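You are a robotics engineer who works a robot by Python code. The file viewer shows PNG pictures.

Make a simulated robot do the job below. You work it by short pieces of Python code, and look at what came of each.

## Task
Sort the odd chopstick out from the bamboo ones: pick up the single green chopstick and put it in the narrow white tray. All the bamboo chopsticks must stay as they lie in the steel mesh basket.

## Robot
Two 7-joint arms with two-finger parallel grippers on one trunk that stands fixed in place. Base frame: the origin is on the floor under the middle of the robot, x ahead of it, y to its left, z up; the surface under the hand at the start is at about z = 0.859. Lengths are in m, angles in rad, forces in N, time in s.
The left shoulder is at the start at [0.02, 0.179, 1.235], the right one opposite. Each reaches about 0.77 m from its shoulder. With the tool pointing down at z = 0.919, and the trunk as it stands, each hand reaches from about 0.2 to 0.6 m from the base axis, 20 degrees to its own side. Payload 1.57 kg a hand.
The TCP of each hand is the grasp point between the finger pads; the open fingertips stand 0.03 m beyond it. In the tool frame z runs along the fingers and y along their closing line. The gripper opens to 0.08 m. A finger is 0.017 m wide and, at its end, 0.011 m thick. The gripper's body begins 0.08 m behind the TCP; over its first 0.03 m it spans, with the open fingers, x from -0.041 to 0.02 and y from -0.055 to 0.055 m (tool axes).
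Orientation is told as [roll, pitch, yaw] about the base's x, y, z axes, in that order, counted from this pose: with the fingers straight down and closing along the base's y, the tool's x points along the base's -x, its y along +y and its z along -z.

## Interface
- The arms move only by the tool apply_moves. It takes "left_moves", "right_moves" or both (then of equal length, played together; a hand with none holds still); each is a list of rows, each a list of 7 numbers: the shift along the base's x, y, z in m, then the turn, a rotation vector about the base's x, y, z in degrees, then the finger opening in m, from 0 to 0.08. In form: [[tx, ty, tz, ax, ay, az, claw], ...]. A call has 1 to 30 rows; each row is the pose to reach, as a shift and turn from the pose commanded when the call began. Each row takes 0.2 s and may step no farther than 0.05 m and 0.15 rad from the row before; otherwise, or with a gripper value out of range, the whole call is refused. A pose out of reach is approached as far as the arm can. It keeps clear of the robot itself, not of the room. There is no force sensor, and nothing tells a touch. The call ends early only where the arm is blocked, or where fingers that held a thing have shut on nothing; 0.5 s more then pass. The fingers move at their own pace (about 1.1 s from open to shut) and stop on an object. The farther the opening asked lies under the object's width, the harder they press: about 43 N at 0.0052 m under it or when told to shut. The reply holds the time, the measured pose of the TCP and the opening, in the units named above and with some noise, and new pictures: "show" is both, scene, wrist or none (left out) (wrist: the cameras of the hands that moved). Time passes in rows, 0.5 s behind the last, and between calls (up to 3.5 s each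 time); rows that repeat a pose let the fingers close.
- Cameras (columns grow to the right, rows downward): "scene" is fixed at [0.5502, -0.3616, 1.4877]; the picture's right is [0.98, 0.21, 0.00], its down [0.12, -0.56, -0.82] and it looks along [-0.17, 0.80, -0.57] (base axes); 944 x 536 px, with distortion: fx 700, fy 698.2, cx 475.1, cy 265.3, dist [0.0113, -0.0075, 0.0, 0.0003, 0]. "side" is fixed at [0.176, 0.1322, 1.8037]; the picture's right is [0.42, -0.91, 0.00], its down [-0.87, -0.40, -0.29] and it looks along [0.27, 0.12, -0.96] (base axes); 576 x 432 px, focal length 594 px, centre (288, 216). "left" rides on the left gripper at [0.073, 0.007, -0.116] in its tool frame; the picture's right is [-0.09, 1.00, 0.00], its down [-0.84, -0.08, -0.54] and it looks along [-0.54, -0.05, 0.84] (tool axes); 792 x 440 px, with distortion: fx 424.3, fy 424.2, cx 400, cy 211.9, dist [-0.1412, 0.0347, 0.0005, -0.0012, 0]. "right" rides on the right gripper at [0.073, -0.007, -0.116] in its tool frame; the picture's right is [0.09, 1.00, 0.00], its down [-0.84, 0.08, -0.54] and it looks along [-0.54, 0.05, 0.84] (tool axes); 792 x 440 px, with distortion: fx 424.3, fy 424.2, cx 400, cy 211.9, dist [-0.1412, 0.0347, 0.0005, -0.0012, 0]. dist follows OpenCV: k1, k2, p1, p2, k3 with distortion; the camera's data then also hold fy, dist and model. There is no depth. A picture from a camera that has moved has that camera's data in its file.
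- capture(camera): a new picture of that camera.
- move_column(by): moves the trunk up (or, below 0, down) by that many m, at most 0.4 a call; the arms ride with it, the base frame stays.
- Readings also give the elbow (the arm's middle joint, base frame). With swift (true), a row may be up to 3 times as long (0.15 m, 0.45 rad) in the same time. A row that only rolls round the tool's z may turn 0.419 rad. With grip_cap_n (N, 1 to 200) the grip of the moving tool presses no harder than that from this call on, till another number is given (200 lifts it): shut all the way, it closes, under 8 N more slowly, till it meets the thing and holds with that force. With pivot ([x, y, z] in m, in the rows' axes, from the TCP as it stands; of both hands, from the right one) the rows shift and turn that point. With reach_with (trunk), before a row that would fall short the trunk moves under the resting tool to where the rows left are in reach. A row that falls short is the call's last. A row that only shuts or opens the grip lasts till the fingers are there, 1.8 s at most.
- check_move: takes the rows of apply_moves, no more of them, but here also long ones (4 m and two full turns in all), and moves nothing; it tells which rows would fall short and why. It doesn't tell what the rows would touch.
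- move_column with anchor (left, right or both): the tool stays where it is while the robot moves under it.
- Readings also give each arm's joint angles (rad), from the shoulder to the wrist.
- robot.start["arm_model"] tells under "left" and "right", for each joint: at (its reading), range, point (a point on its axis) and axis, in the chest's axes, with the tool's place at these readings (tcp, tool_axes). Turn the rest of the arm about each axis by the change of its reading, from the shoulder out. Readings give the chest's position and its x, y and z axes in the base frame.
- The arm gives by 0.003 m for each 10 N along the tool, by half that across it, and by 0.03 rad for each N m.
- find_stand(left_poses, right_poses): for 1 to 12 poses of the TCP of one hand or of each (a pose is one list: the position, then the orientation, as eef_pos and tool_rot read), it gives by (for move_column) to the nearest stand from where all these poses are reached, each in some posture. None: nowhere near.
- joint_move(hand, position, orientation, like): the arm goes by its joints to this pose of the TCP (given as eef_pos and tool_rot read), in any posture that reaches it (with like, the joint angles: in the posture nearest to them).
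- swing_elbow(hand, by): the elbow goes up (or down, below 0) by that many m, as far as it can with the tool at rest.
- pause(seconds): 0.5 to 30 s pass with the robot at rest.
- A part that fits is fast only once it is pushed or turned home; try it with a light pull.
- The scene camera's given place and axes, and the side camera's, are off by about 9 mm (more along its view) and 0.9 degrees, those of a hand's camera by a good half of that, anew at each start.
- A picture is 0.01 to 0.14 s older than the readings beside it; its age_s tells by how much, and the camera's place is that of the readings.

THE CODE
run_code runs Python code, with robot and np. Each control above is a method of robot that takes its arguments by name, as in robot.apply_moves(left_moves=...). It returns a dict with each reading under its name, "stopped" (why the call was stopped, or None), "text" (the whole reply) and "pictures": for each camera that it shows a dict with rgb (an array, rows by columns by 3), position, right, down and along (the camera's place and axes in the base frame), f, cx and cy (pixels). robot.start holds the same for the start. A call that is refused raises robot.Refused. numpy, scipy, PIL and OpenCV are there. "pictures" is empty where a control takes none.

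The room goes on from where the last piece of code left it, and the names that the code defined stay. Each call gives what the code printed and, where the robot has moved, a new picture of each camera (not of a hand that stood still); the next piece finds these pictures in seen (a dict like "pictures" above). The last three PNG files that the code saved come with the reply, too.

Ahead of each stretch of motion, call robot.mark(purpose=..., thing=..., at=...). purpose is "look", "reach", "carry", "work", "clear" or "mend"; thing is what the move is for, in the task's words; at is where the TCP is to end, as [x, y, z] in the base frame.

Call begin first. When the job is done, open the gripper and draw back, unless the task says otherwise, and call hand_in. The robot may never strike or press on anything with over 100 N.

Request:
begin()

```text
The code runs in /workdir/runs/start0.
time: 0.0
left_eef_pos: [0.3558, 0.4051, 1.1884]
left_tool_rot: [0.0, 0.0, 0.003]
left_gripper_width: 0.0799
left_joint angles: [2.014, 1.286, -1.559, 1.559, 1.7, -2.011, 0.302]
left_elbow: [0.1171, 0.4516, 1.281]
right_eef_pos: [0.4016, 0.0215, 1.2366]
right_tool_rot: [0.002, 0.001, 0.002]
right_gripper_width: 0.0799
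right_joint angles: [1.881, 0.164, -1.264, 1.307, -1.346, 1.984, -1.902]
right_elbow: [0.2937, -0.1976, 1.3318]
trunk travel left (down, up): [-0.288, 0.282]
chest position: [-0.0003, 0.0004, 1.2347]
chest axes: [[1.0, 0.0004, 0.0], [-0.0004, 1.0, 0.0], [0.0, 0.0, 1.0]]
at 0 s; pictures: scene, right, left, side
```

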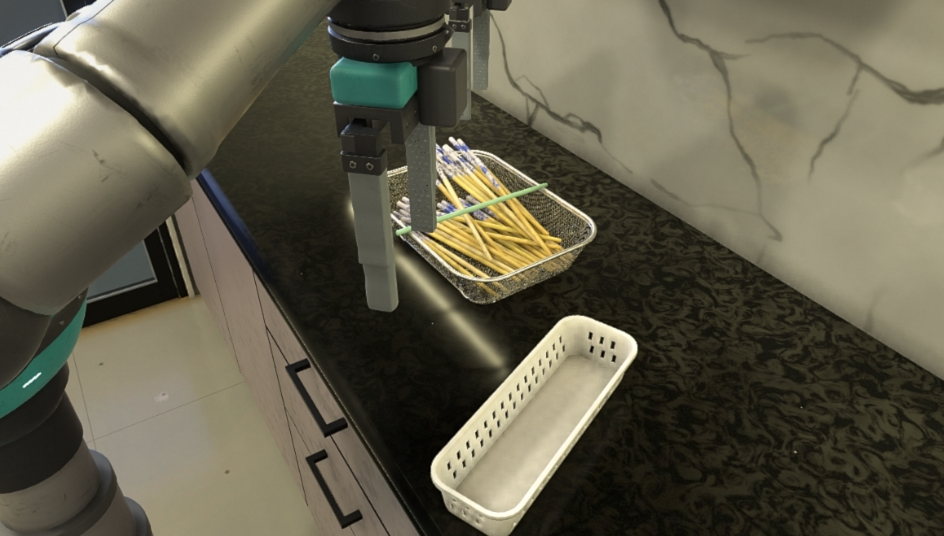

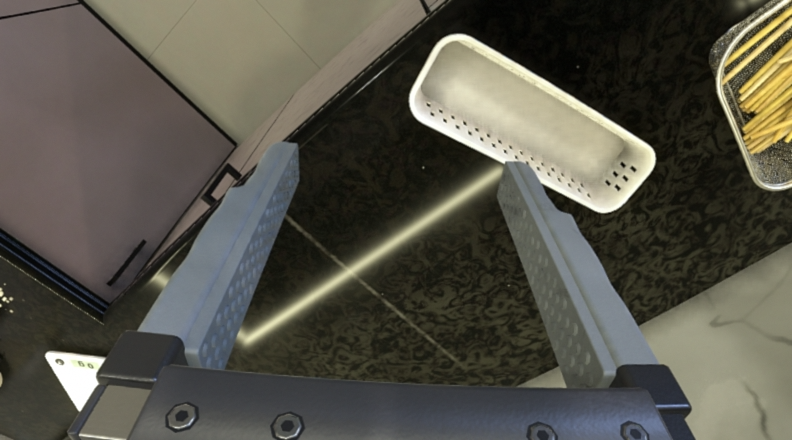

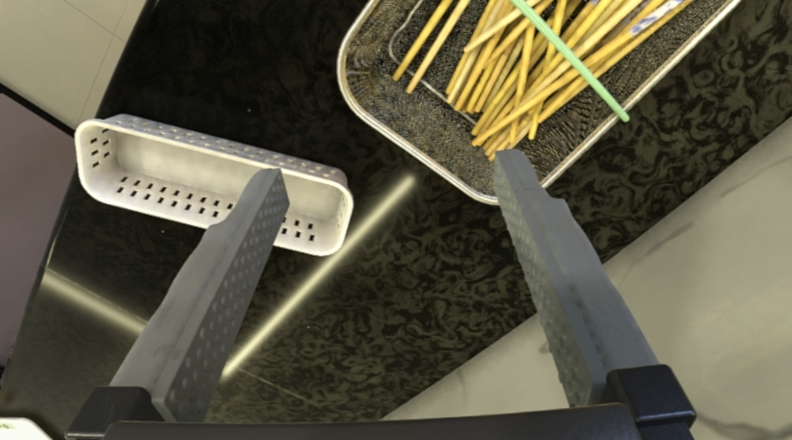

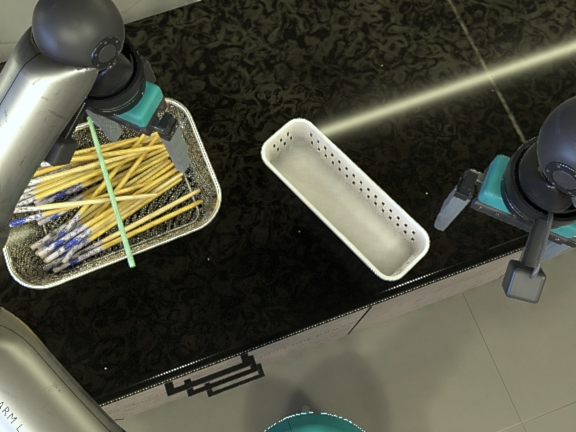

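```python
import cv2, numpy as np
from PIL import Image
S=robot.start
print(S.keys())
P=S['pictures']
for k,v in P.items():
    print(k,{a:(b if a!='rgb' else b.shape) for a,b in v.items()})
print(S['arm_model'])
def crop(p,box,s,name):
    im=Image.fromarray(p['rgb']).crop(box); im=im.resize((im.width*s,im.height*s),Image.BICUBIC); im.save(name)
crop(P['scene'],(370,120,620,320),5,'a.png')
crop(P['side'],(0,80,240,310),5,'b.png')
crop(P['left'],(440,0,700,220),4,'c.png')
```

```text
dict_keys(['stopped', 'text', 'time', 'left_eef_pos', 'left_tool_rot', 'left_gripper_width', 'left_joint angles', 'left_elbow', 'right_eef_pos', 'right_tool_rot', 'right_gripper_width', 'right_joint angles', 'right_elbow', 'trunk travel left (down, up)', 'chest position', 'chest axes', 'pictures', 'arm_model'])
scene {'position': array([ 0.5502, -0.3616,  1.4877]), 'right': array([0.9772, 0.2121, 0.    ]), 'down': array([ 0.121 , -0.5574, -0.8214]), 'along': array([-0.1742,  0.8027, -0.5703]), 'f': 700.0, 'cx': 475.1, 'cy': 265.3, 'fy': 698.2, 'dist': array([ 0.0113, -0.0075,  0.    ,  0.0003,  0.    ]), 'model': 'radial', 'age_s': 0.027, 'rgb': (536, 944, 3)}
right {'position': array([0.3285, 0.014 , 1.3517]), 'right': array([-9.270e-02,  9.957e-01, -1.000e-04]), 'down': array([0.8373, 0.078 , 0.5411]), 'along': array([ 0.5388,  0.0501, -0.8409]), 'f': 424.3, 'cx': 400.0, 'cy': 211.9, 'fy': 424.2, 'dist': array([-0.1412,  0.0347,  0.0005, -0.0012,  0.    ]), 'model': 'radial', 'age_s': 0.019, 'rgb': (440, 792, 3)}
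left {'position': array([0.2836, 0.4122, 1.3053]), 'right': array([ 0.0898,  0.996 , -0.0018]), 'down': array([ 0.8371, -0.0746,  0.5419]), 'along': array([ 0.5396, -0.0502, -0.8405]), 'f': 424.3, 'cx': 400.0, 'cy': 211.9, 'fy': 424.2, 'dist': array([-0.1412,  0.0347,  0.0005, -0.0012,  0.    ]), 'model': 'radial', 'age_s': 0.047, 'rgb': (440, 792, 3)}
side {'position': array([0.176 , 0.1322, 1.8037]), 'right': array([ 0.4235, -0.9059,  0.    ]), 'down': array([-0.8659, -0.4048, -0.2941]), 'along': array([ 0.2664,  0.1245, -0.9558]), 'f': 593.5, 'cx': 288.0, 'cy': 216.0, 'age_s': 0.051, 'rgb': (432, 576, 3)}
{'left': {'at': [2.01463, 1.28648, -1.55788, 1.5584, 1.69908, -2.0101, 0.30247], 'range': [[-1.15192, 2.96706], [-0.40143, 2.56563], [-2.56563, 2.56563], [0.03491, 2.51327], [-2.86234, 2.86234], [-2.00713, 2.00713], [-3.00197, 3.00197]], 'point': [[0.02, 0.1132, 0.0], [0.02, 0.1792, 0.0], [0.0421, 0.2631, 0.0105], [0.1182, 0.4508, 0.0471], [0.1994, 0.455, 0.0869], [0.3573, 0.4058, 0.1646], [0.3573, 0.4058, 0.1096]], 'axis': [[0.0, -1.0, 0.0], [-0.4294, 0.0, 0.9031], [-0.2533, -0.9599, -0.1204], [0.4406, -0.0036, -0.8977], [-0.8643, 0.2686, -0.4252], [-0.2971, -0.9549, 0.0006], [0.0002, 0.0006, 1.0]], 'slides': [False, False, False, False, False, False, False], 'tcp': [0.3573, 0.4057, -0.0454], 'tool_axes': [[-1.0, -0.0008, 0.0002], [-0.0008, 1.0, -0.0006], [-0.0002, -0.0006, -1.0]]}, 'right': {'at': [1.88129, 0.16336, -1.26344, 1.30795, -1.346, 1.98479, -1.90171], 'range': [[-1.15192, 2.96706], [-0.40143, 2.56563], [-2.56563, 2.56563], [0.03491, 2.51327], [-2.86234, 2.86234], [-2.00713, 2.00713], [-3.00197, 3.00197]], 'point': [[0.02, -0.1132, 0.0], [0.02, -0.1792, 0.0], [0.1021, -0.1934, 0.0263], [0.2951, -0.2, 0.0973], [0.346, -0.1368, 0.1376], [0.4004, 0.0214, 0.2112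], [0.4004, 0.0214, 0.1562]], 'axis': [[0.0, -1.0, 0.0], [0.3055, 0.0, -0.9522], [0.9395, -0.1627, 0.3014], [-0.338, -0.2985, 0.8925], [0.2974, 0.8659, 0.4022], [-0.9458, 0.3248, 0.0002], [-0.0002, 0.0, -1.0]], 'slides': [False, False, False, False, False, False, False], 'tcp': [0.4003, 0.0214, 0.0012], 'tool_axes': [[-1.0, -0.0002, 0.0002], [-0.0002, 1.0, 0.0], [-0.0002, 0.0, -1.0]]}}
at 0 s; pictures: a.png, b.png, c.png
```

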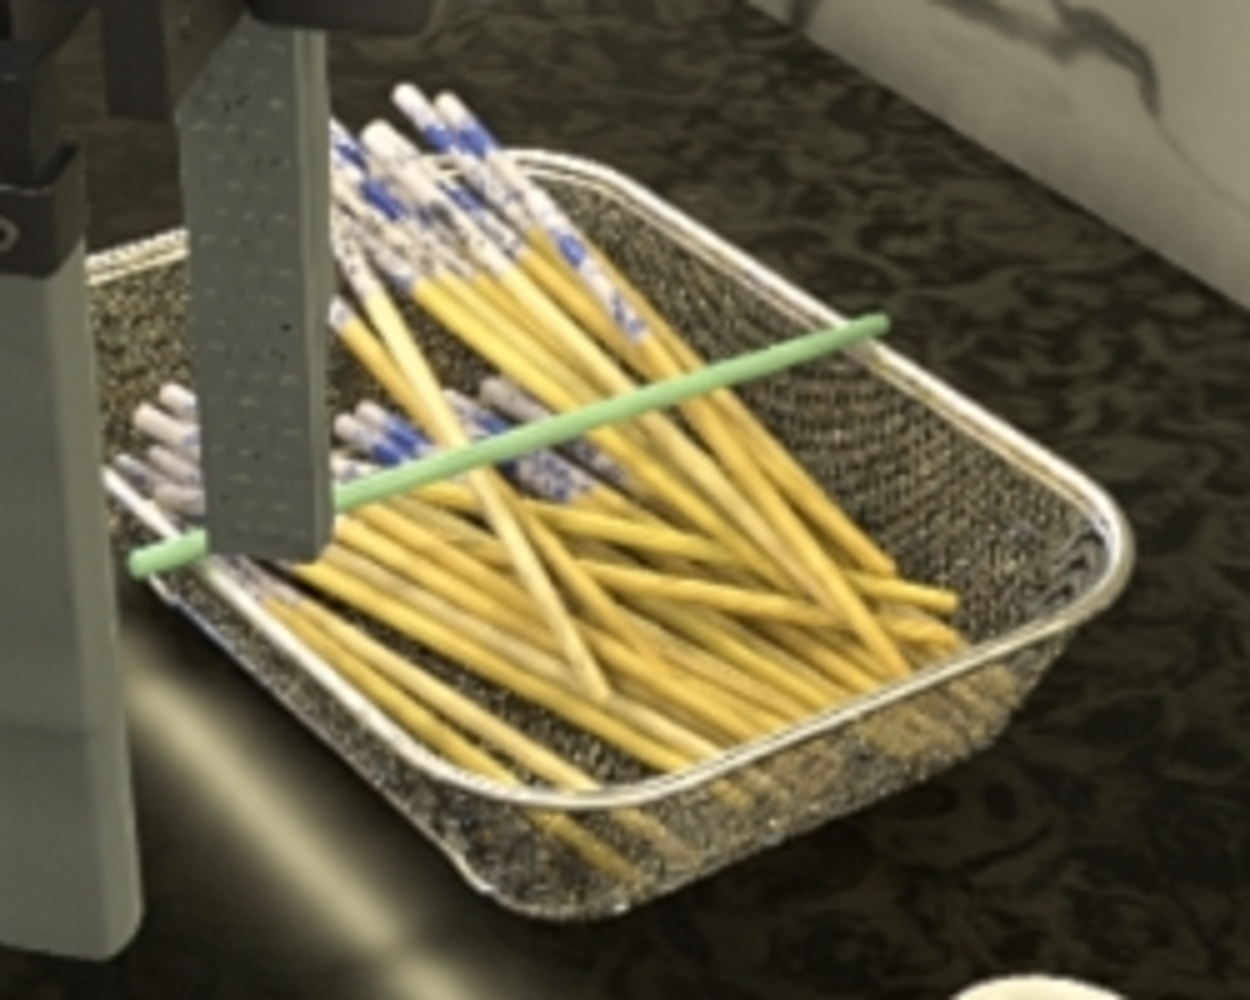

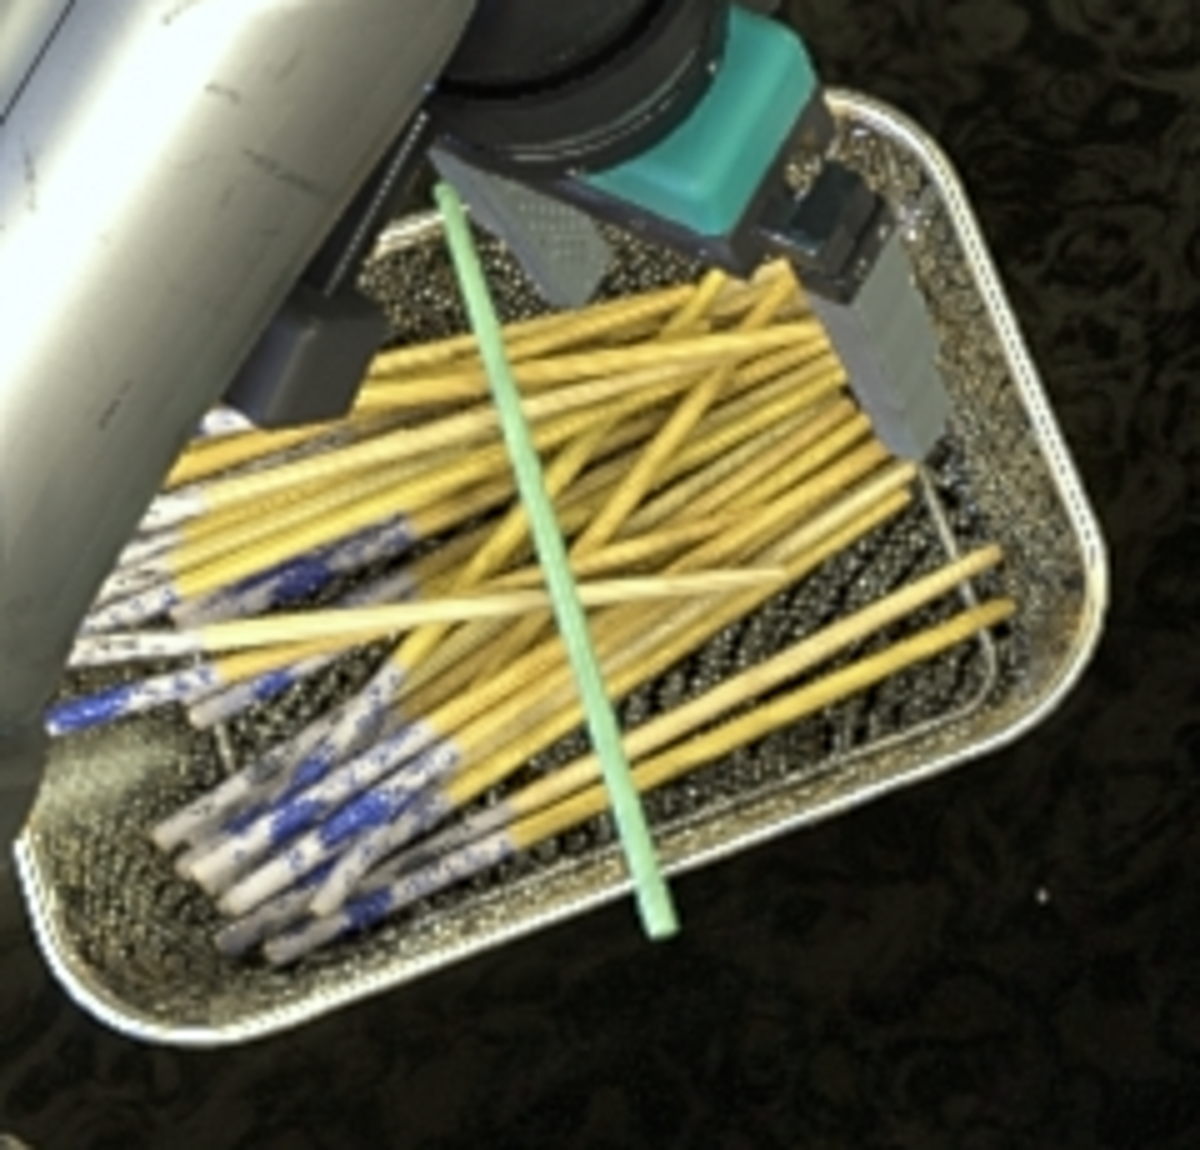

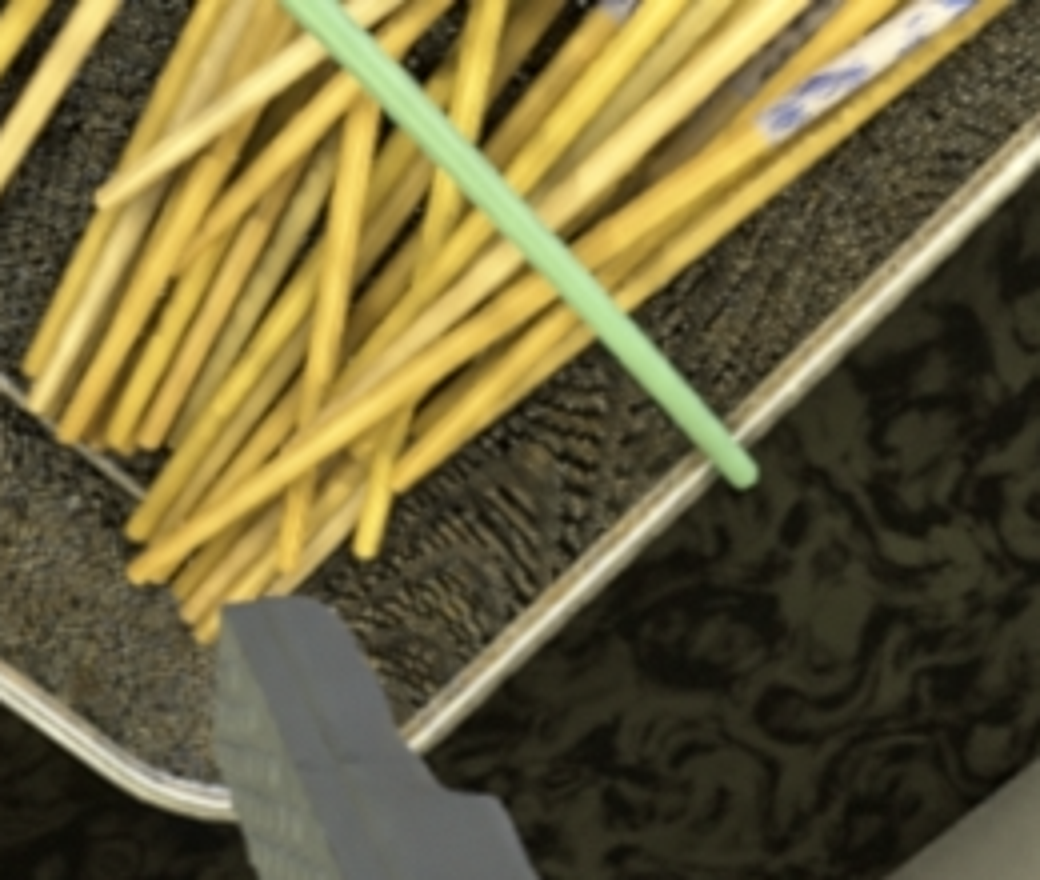

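```python
def KD(p):
    K=np.array([[p['f'],0,p['cx']],[0,p.get('fy',p['f']),p['cy']],[0,0,1.]])
    return K,np.array(p.get('dist',np.zeros(5)),float)
def ray(p,uv):
    K,D=KD(p)
    n=cv2.undistortPointsIter(np.array([[uv]],float),K,D,None,None,(3,100,1e-9))[0,0]
    d=p['right']*n[0]+p['down']*n[1]+p['along']
    return np.array(p['position']),d/np.linalg.norm(d)
def proj(p,X):
    K,D=KD(p)
    X=np.atleast_2d(X)-p['position']
    Xc=np.stack([X@p['right'],X@p['down'],X@p['along']],1)
    return cv2.projectPoints(Xc,np.zeros(3),np.zeros(3),K,D)[0][:,0]
def tri(obs):
    A=np.zeros((3,3));b=np.zeros(3);R=[ray(p,uv) for p,uv in obs]
    for o,d in R:
        M=np.eye(3)-np.outer(d,d);A+=M;b+=M@o
    X=np.linalg.solve(A,b)
    return X,[round(float(np.linalg.norm(np.cross(X-o,d))),4) for o,d in R]
def onz(p,uv,z):
    o,d=ray(p,uv);return o+d*(z-o[2])/d[2]
def un(box,s,u,v): return (box[0]+(u+.5)/s-.5, box[1]+(v+.5)/s-.5)
np.set_printoptions(precision=4,suppress=True)
sc=lambda u,v:(P['scene'],un((370,120),5,u,v))
sd=lambda u,v:(P['side'],un((0,80),5,u,v))
lf=lambda u,v:(P['left'],un((440,0),4,u,v))
print('thin',tri([sc(886,322),sd(443,186),lf(748,480)]))
print('thin',tri([sc(886,322),sd(443,186)]),tri([sc(886,322),lf(748,480)]),tri([sd(443,186),lf(748,480)]))
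print('thick',tri([sc(133,566),sd(664,936)]))
print('bamboo tip',tri([sc(603,697),sd(785,574),lf(100,200)]))
crop(P['scene'],(410,300,660,536),5,'a.png')
crop(P['side'],(245,100,445,300),6,'b.png')
crop(P['left'],(60,90,380,280),4,'c.png')
```

```text
thin (array([0.4367, 0.6046, 0.9585]), [0.0208, 0.0119, 0.0093])
thin (array([0.4404, 0.6012, 0.9643]), [0.0161, 0.0161]) (array([0.4416, 0.6109, 0.9582]), [0.0148, 0.0148]) (array([0.4283, 0.6014, 0.9532]), [0.0025, 0.0025])
thick (array([0.2564, 0.4186, 0.9653]), [0.0124, 0.0124])
bamboo tip (array([0.3775, 0.4634, 0.9057]), [0.0172, 0.0104, 0.0083])
at 0 s; pictures: a.png, b.png, c.png
```

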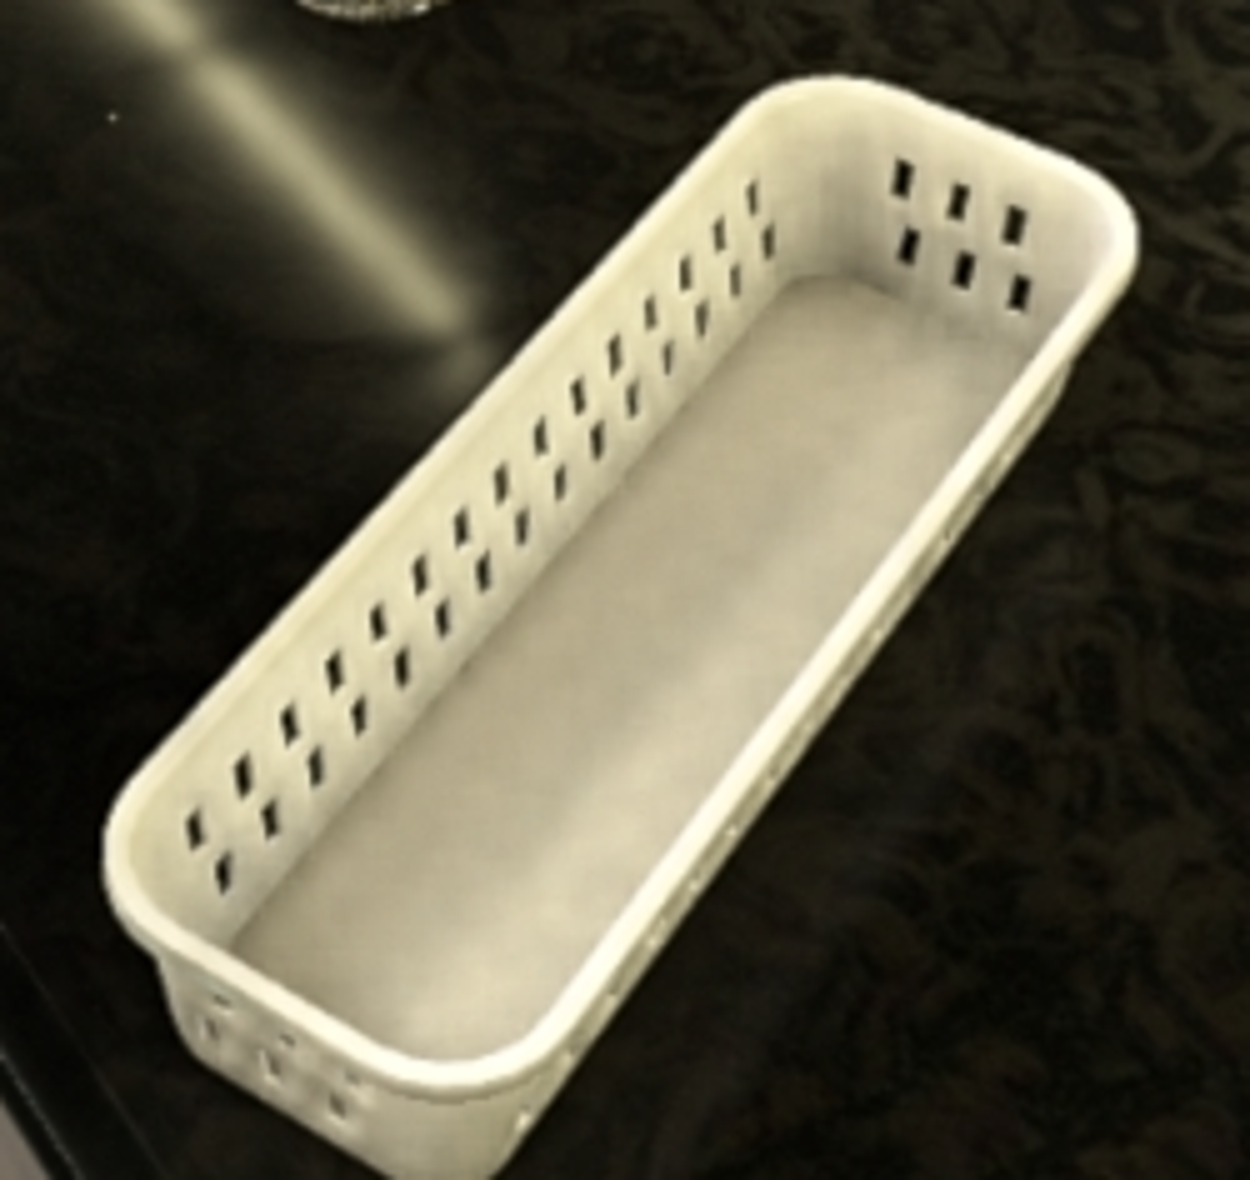

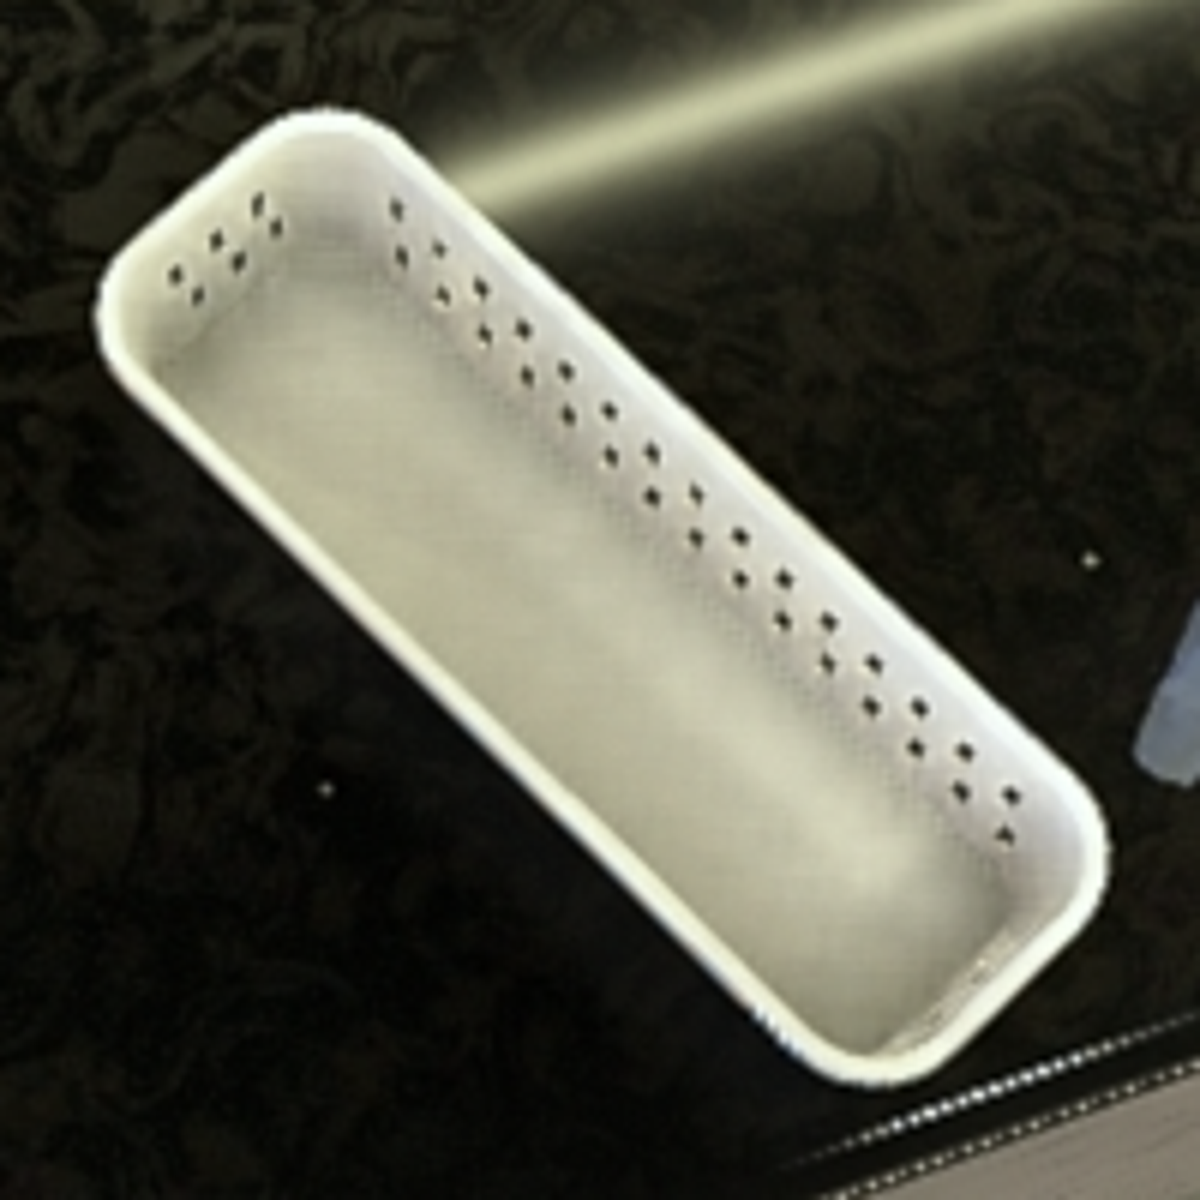

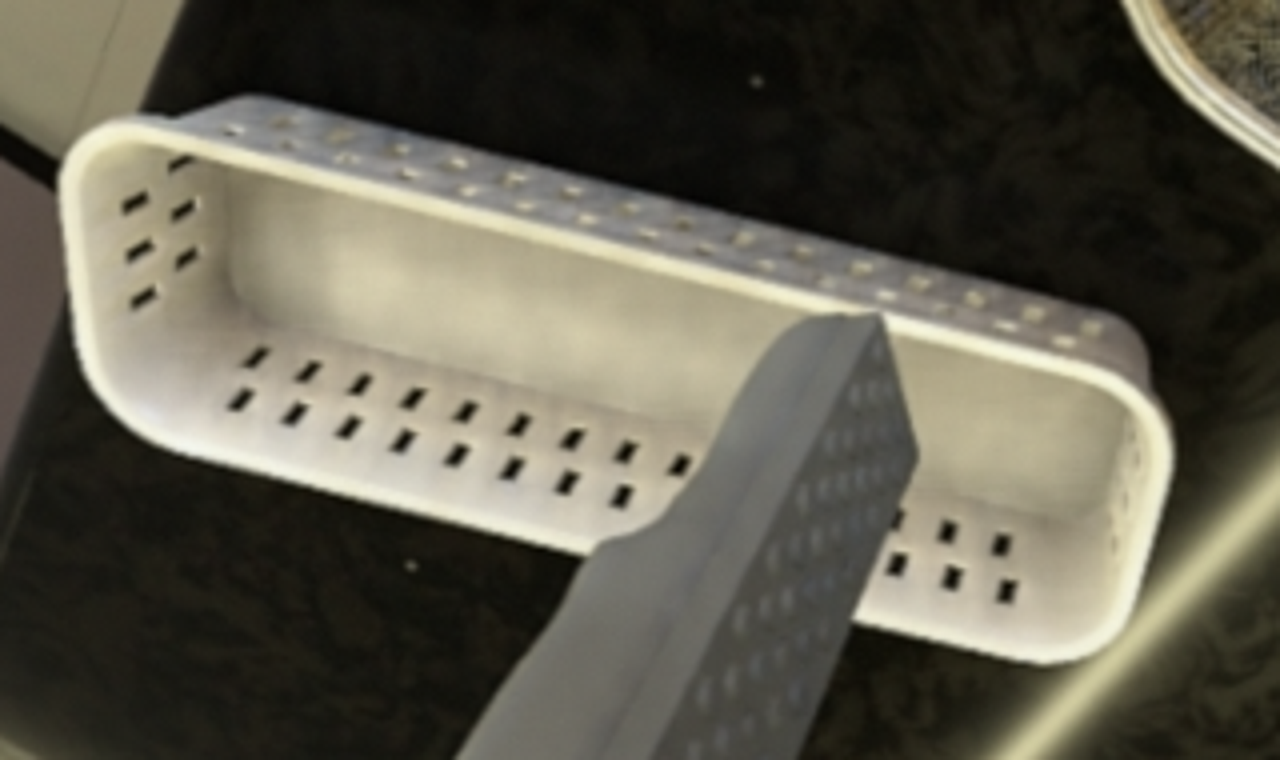

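```python
crop(P['right'],(390,10,680,230),4,'a.png')
crop(P['right'],(680,0,792,200),6,'b.png')
crop(P['left'],(320,0,560,210),5,'c.png')
# crumbs
from scipy import ndimage as ni
for k in P:
    g=cv2.cvtColor(P[k]['rgb'],cv2.COLOR_RGB2GRAY).astype(float)
    m=ni.median_filter(g,9); mx=ni.maximum_filter(g,5)
    ring=np.ones((11,11),bool); ring[2:-2,2:-2]=False
    rm=ni.maximum_filter(g,footprint=ring)
    ys,xs=np.where((g==mx)&(g-rm>22)&(m<70))
    out=[]
    for y,x in zip(ys,xs):
        if 3<y<g.shape[0]-3 and 3<x<g.shape[1]-3:
            w=np.clip(g[y-2:y+3,x-2:x+3]-rm[y,x],0,None); c=ni.center_of_mass(w)
            out.append((round(x-2+c[1],1),round(y-2+c[0],1),int(g[y,x]-rm[y,x]),onz(P[k],(x-2+c[1],y-2+c[0]),0.86)[:2]))
    print(k); [print('  ',*o) for o in out]
```

```text
scene
   328.5 18.0 123 [-0.395   1.7816]
   343.7 39.4 30 [-0.2664  1.5803]
   433.7 46.9 43 [0.0101 1.5688]
   374.2 54.3 29 [-0.1341  1.4695]
   341.1 152.2 75 [0.0037 0.8618]
   351.9 161.5 27 [0.0403 0.8261]
   368.0 163.3 44 [0.0744 0.8253]
   161.1 240.1 28 [-0.1652  0.4833]
   301.0 273.3 36 [0.1    0.4436]
   432.1 323.0 72 [0.3296 0.3698]
   801.1 407.0 73 [0.8093 0.3103]
   794.8 451.5 99 [0.7913 0.2362]
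right
   577.4 66.4 55 [0.4226 0.2313]
   422.9 167.1 90 [0.5722 0.0664]
   35.0 279.1 63 [ 0.8388 -0.5703]
   508.3 285.1 54 [0.7643 0.2259]
   56.7 293.7 28 [ 0.8692 -0.5405]
   22.9 299.8 23 [ 0.8952 -0.619 ]
   71.1 303.1 64 [ 0.8893 -0.5199]
   10.9 310.8 119 [ 0.9293 -0.6593]
   93.7 317.9 63 [ 0.9219 -0.4872]
left
   625.5 65.6 26 [0.4049 0.6434]
   589.4 100.0 30 [0.4416 0.6071]
   248.7 109.9 49 [0.4208 0.2311]
   162.3 231.0 56 [0.5714 0.0642]
   307.9 326.9 47 [0.7673 0.225 ]
side
   116.3 41.2 37 [0.6092 0.6814]
   381.6 65.0 73 [0.7688 0.2229]
   110.2 66.2 44 [0.5594 0.6653]
   560.0 164.0 23 [ 0.7202 -0.1268]
   563.3 165.1 63 [ 0.7206 -0.1325]
   547.4 170.4 24 [ 0.6998 -0.1109]
   477.7 180.2 55 [ 0.6326 -0.0093]
   455.0 189.0 48 [0.6015 0.0201]
   426.3 192.9 125 [0.5745 0.0615]
   298.9 231.1 86 [0.4231 0.2278]
   208.0 258.7 107 [0.318  0.3423]
   433.0 281.0 27 [ 0.4387 -0.0026]
   425.0 284.0 33 [0.4287 0.0073]
   382.1 300.1 32 [0.3755 0.0599]
   374.0 303.0 28 [0.3657 0.0697]
   331.0 319.1 35 [0.3135 0.1215]
   323.0 322.0 28 [0.304  0.1311]
   315.0 325.0 26 [0.2943 0.1406]
   221.0 360.0 23 [0.1838 0.2503]
   191.4 362.8 33 [0.1607 0.2899]
   105.2 368.0 175 [0.0974 0.4067]
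   157.7 375.1 45 [0.1224 0.3281]
   170.0 379.0 27 [0.1254 0.3083]
   119.0 398.0 29 [0.068  0.3653]
   111.0 401.0 25 [0.059  0.3741]
   103.0 404.0 27 [0.0501 0.3829]
   311.1 412.0 115 [0.1732 0.0924]
at 0 s; pictures: a.png, b.png, c.png
```

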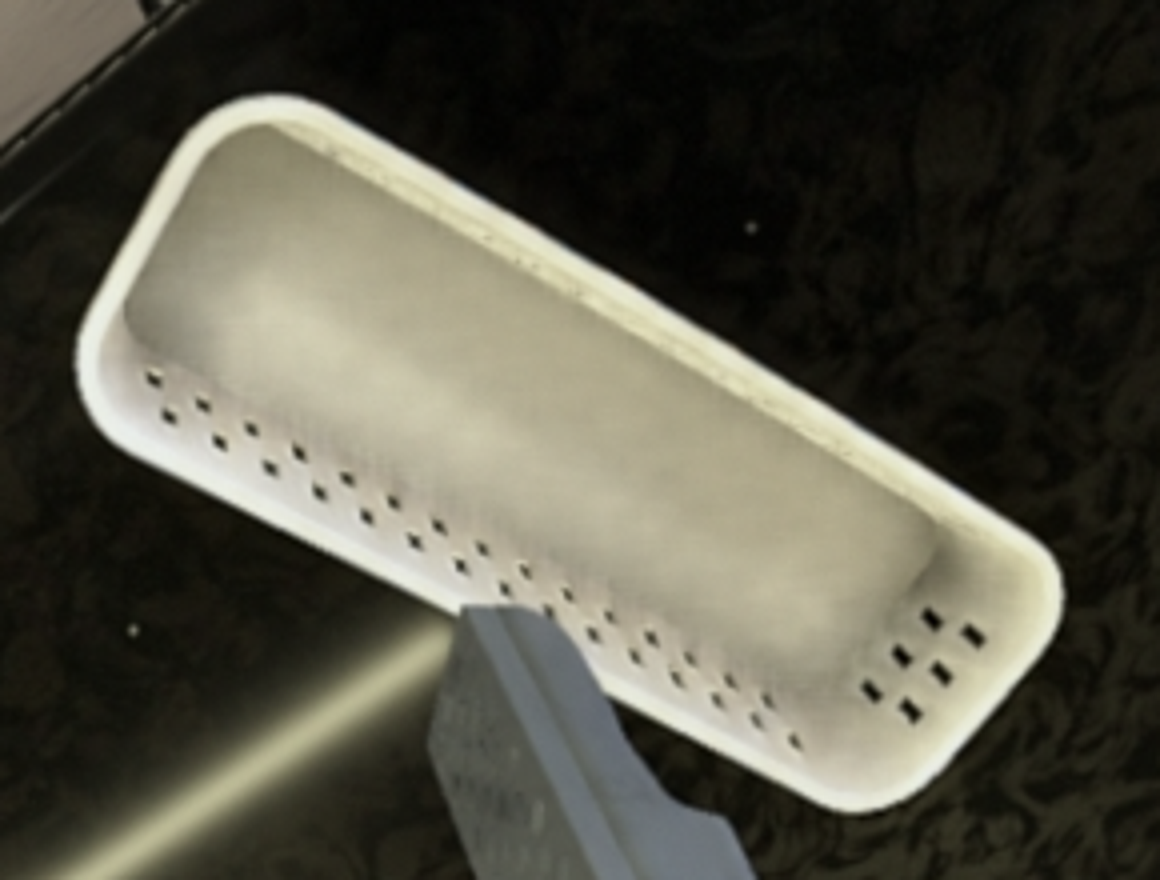

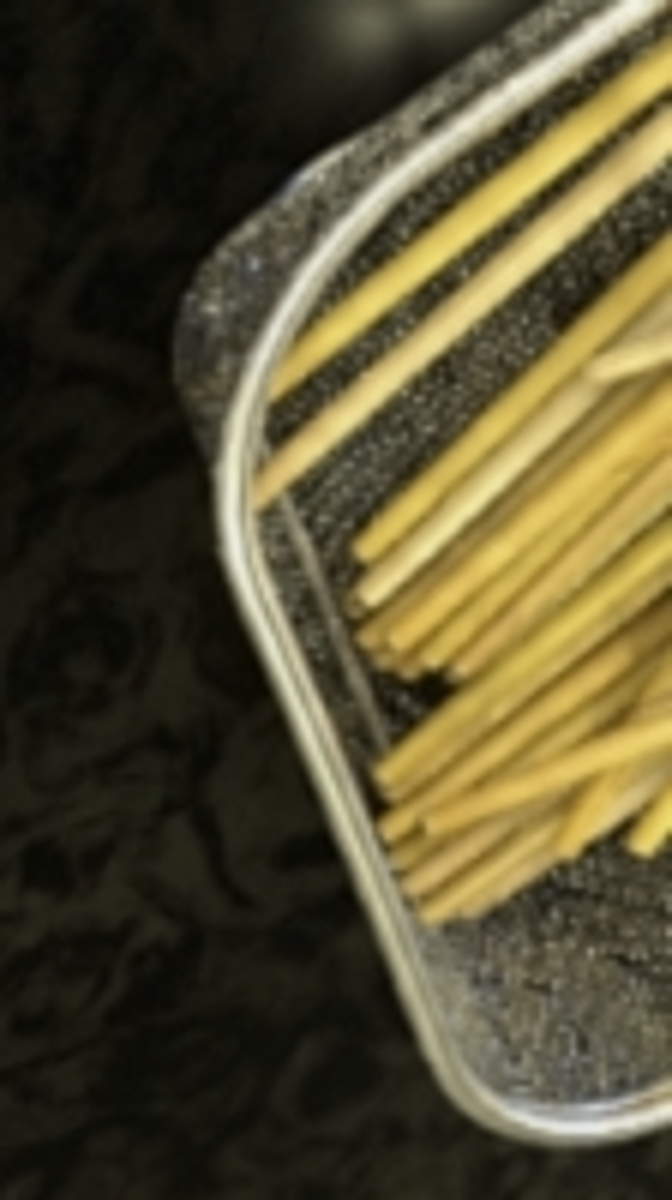

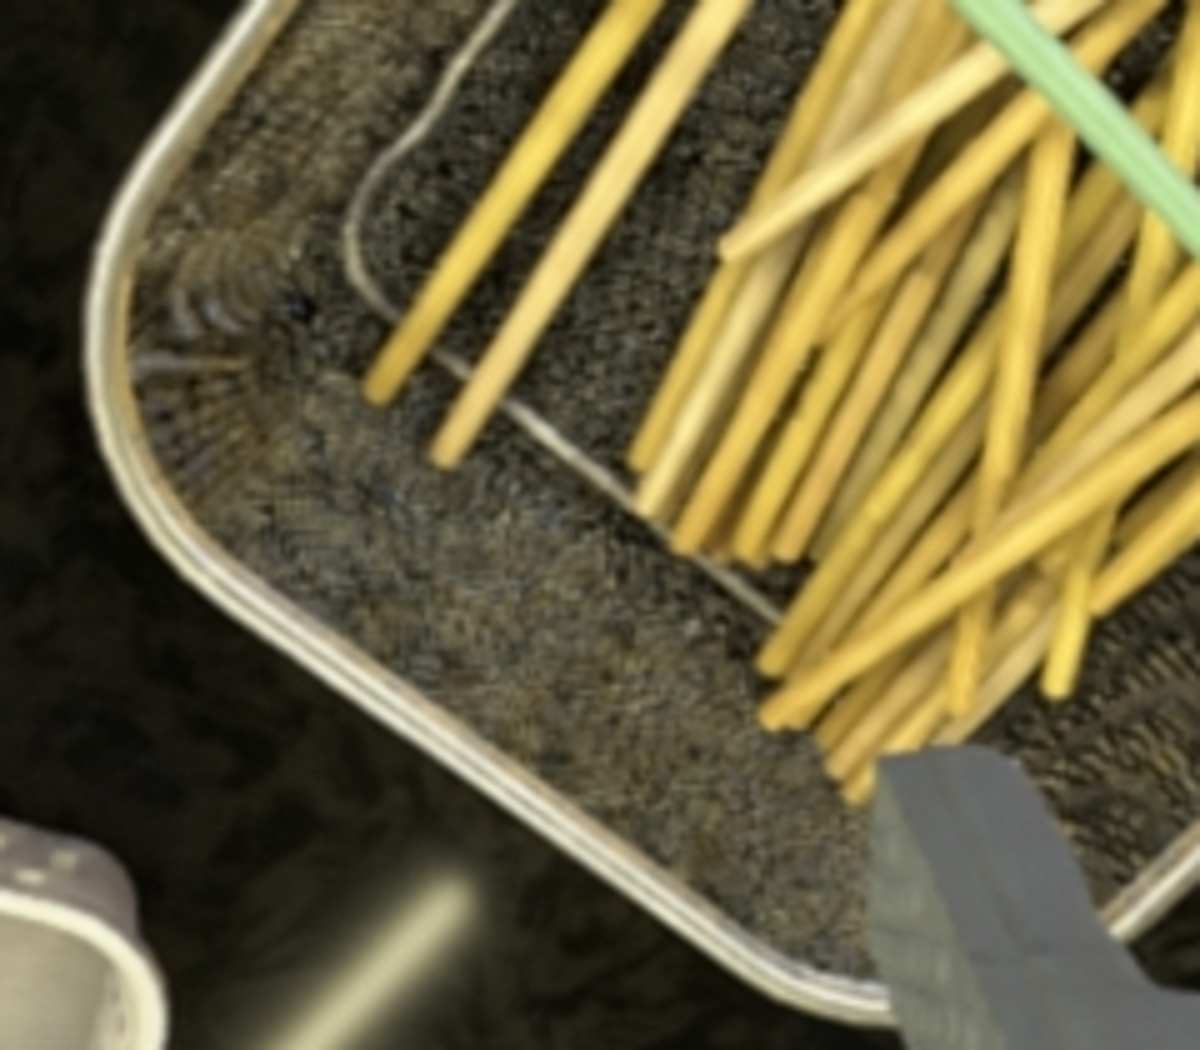

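```python
from scipy.spatial.transform import Rotation as Rot
from scipy.optimize import least_squares
R0=np.diag([-1.,1,-1])
def toolR(rpy): return Rot.from_euler('xyz',rpy).as_matrix()@R0
for h in ('left','right'):
    Rt=toolR(S[h+'_tool_rot']); t=np.array(S[h+'_eef_pos'])
    pts=np.array([[sx*.0085,sy*.04,.03] for sy in(-1,1) for sx in (1,-1)])
    print(h,proj(P[h],pts@Rt.T+t).round(1).tolist())
    print(' scene',proj(P['scene'],pts@Rt.T+t).round(1).tolist())
    print(' side',proj(P['side'],pts@Rt.T+t).round(1).tolist())
A=lambda u,v:('scene',un((370,120),5,u,v)); A2=lambda u,v:('scene',un((410,300),5,u,v))
B=lambda u,v:('side',un((0,80),5,u,v)); B2=lambda u,v:('side',un((245,100),6,u,v))
L=lambda u,v:('left',un((440,0),4,u,v)); L2=lambda u,v:('left',un((60,90),4,u,v)); L3=lambda u,v:('left',un((320,0),5,u,v))
Q=lambda u,v:('right',un((390,10),4,u,v)); Q2=lambda u,v:('right',un((680,0),6,u,v))
F={
'thin':[A(886,322),B(443,186),L(748,480)],
'thick':[A(135,566),B(664,934)],
'bt':[A(603,695),B(785,574),L(102,200),Q2(592,370)],
'b1':[B(1012,606),L3(376,397)],
'b2':[B(998,553),L3(444,461)],
'b3':[A(954,602),B(717,274),L(366,553),Q2(645,848)],
'c1':[('right',(577.4,66.4)),('left',(248.7,109.9)),('side',(298.9,231.1))],
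'c2':[('right',(422.9,167.1)),('left',(162.3,231.0)),('side',(426.3,192.9))],
'c3':[('right',(508.3,285.1)),('left',(307.9,326.9)),('side',(381.6,65.0)),('scene',(794.8,451.5))],
'c4':[('side',(208.0,258.7)),('scene',(432.1,323.0))],
'e1':[A2(903,179),B2(176,274),Q(974,635)],
'e2':[A2(959,202),B2(217,240),Q(942,673)],
'e3':[A2(1016,225),B2(258,205),Q(911,711)],
'e4':[A2(909,246),B2(197,295),Q(933,619)],
'e5':[A2(963,269),B2(238,261),Q(903,656)],
'e6':[A2(1019,293),B2(277,227),Q(872,692)],
's1':[B2(1011,796),Q(169,417),L2(240,400)],
's2':[B2(1006,834),Q(154,380),L2(257,358)],
's3':[B2(396,209),Q(795,741),L2(1006,591)],
's4':[B2(402,256),Q(768,700),L2(1002,545)],
's5':[B2(784,579),Q(415,541),L2(511,469)],
's6':[B2(783,620),Q(393,502),L2(519,424)],
}
def adj(p,x):
    R=Rot.from_rotvec(x[3:6]).as_matrix(); q=dict(p)
    q['position']=p['position']+x[:3]
    for k in('right','down','along'): q[k]=R@p[k]
    return q
cams=['scene','side','left','right']; names=list(F)
X0=np.array([tri([(P[c],uv) for c,uv in F[n]])[0] for n in names])
def res(x,rep=False):
    C={c:adj(P[c],x[6*i:6*i+6]) for i,c in enumerate(cams)}; X=x[24:].reshape(-1,3); r=[]
    for i,c in enumerate(cams):
        s=1 if i<2 else .55
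        r+=list(x[6*i:6*i+3]/(.006*s))+list(x[6*i+3:6*i+6]/(.0105*s))
    for n,Xi in zip(names,X):
        e=[proj(C[c],Xi)[0]-uv for c,uv in F[n]]
        for a in e: r+=list(a/.5)
        if n[0]=='c': r.append((Xi[2]-.8595)/.0015)
        if rep: print(n,Xi,np.abs(e).max().round(2))
    return (C,dict(zip(names,X))) if rep else np.array(r)
sol=least_squares(res,np.r_[np.zeros(24),X0.ravel()],x_scale=.01)
print(sol.x[:24].reshape(4,6)); C,XX=res(sol.x,True)
print(np.linalg.norm(XX['thin']-XX['thick']))
```

```text
left [[292.8, 152.6], [302.1, 190.9], [503.7, 134.7], [502.4, 174.8]]
 scene [[436.9, 127.5], [451.2, 128.8], [453.2, 101.8], [466.5, 102.9]]
 side [[169.2, 170.6], [176.1, 158.3], [109.5, 144.0], [116.7, 132.1]]
right [[296.6, 139.2], [298.1, 179.4], [508.9, 157.2], [499.6, 195.6]]
 scene [[353.1, 296.5], [377.6, 299.8], [390.3, 233.4], [412.0, 236.0]]
 side [[510.3, 263.3], [515.6, 248.7], [437.3, 231.6], [443.1, 217.5]]
[[-0.0062  0.0127 -0.0071 -0.017  -0.0003  0.0153]
 [-0.0004 -0.0014  0.0002  0.0084 -0.0004 -0.0081]
 [ 0.0021  0.0016 -0.0008 -0.0016 -0.0007  0.0011]
 [-0.0001 -0.005   0.0058  0.005   0.0008 -0.0012]]
thin [0.4334 0.608  0.9475] 0.59
thick [0.2497 0.4242 0.9474] 0.24
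bt [0.3746 0.4662 0.8927] 0.75
b1 [0.4004 0.397  0.8794] 0.1
b2 [0.4147 0.4095 0.8797] 0.0
b3 [0.467  0.5346 0.8958] 3.12
c1 [0.4237 0.2321 0.8595] 0.38
c2 [0.5748 0.0645 0.8591] 0.25
c3 [0.7701 0.2259 0.8597] 0.65
c4 [0.3196 0.3479 0.8591] 0.45
e1 [0.5323 0.3279 0.8956] 0.33
e2 [0.5466 0.3219 0.8958] 0.31
e3 [0.561  0.316  0.8963] 0.32
e4 [0.536  0.3236 0.8776] 0.26
e5 [0.55   0.3174 0.8783] 0.33
e6 [0.5643 0.3115 0.8783] 0.21
s1 [0.4885 0.0626 0.8959] 0.36
s2 [0.4843 0.0588 0.8771] 0.16
s3 [0.5752 0.2798 0.8968] 0.24
s4 [0.5709 0.2759 0.8782] 0.34
s5 [0.5194 0.1402 0.8964] 0.14
s6 [0.515  0.1361 0.8777] 0.19
0.259882823639038
at 0 s; pictures: none, as the robot has not moved
```

```python
def multi(items,s,name):
    ims=[]
    for p,(x,y) in items:
        im=Image.fromarray(p['rgb']).crop((x,y,x+60,y+60)).resize((60*s,60*s),Image.BICUBIC)
        ims.append((255*(np.array(im)/255.)**.7).astype(np.uint8))
    rows=[np.hstack(ims[i:i+2]) for i in range(0,len(ims),2)]
    Image.fromarray(np.vstack(rows)).save(name)
multi([(P['left'],(245,155)),(P['left'],(475,140)),(P['right'],(260,130)),(P['right'],(480,150))],10,'a.png')
multi([(P['scene'],(355,270)),(P['scene'],(395,190)),(P['scene'],(430,85)),(P['scene'],(450,55))],10,'b.png')
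multi([(P['side'],(150,125)),(P['side'],(85,100)),(P['side'],(420,185)),(P['side'],(490,220))],10,'c.png')
```

```text
at 0 s; pictures: a.png, b.png, c.png
```

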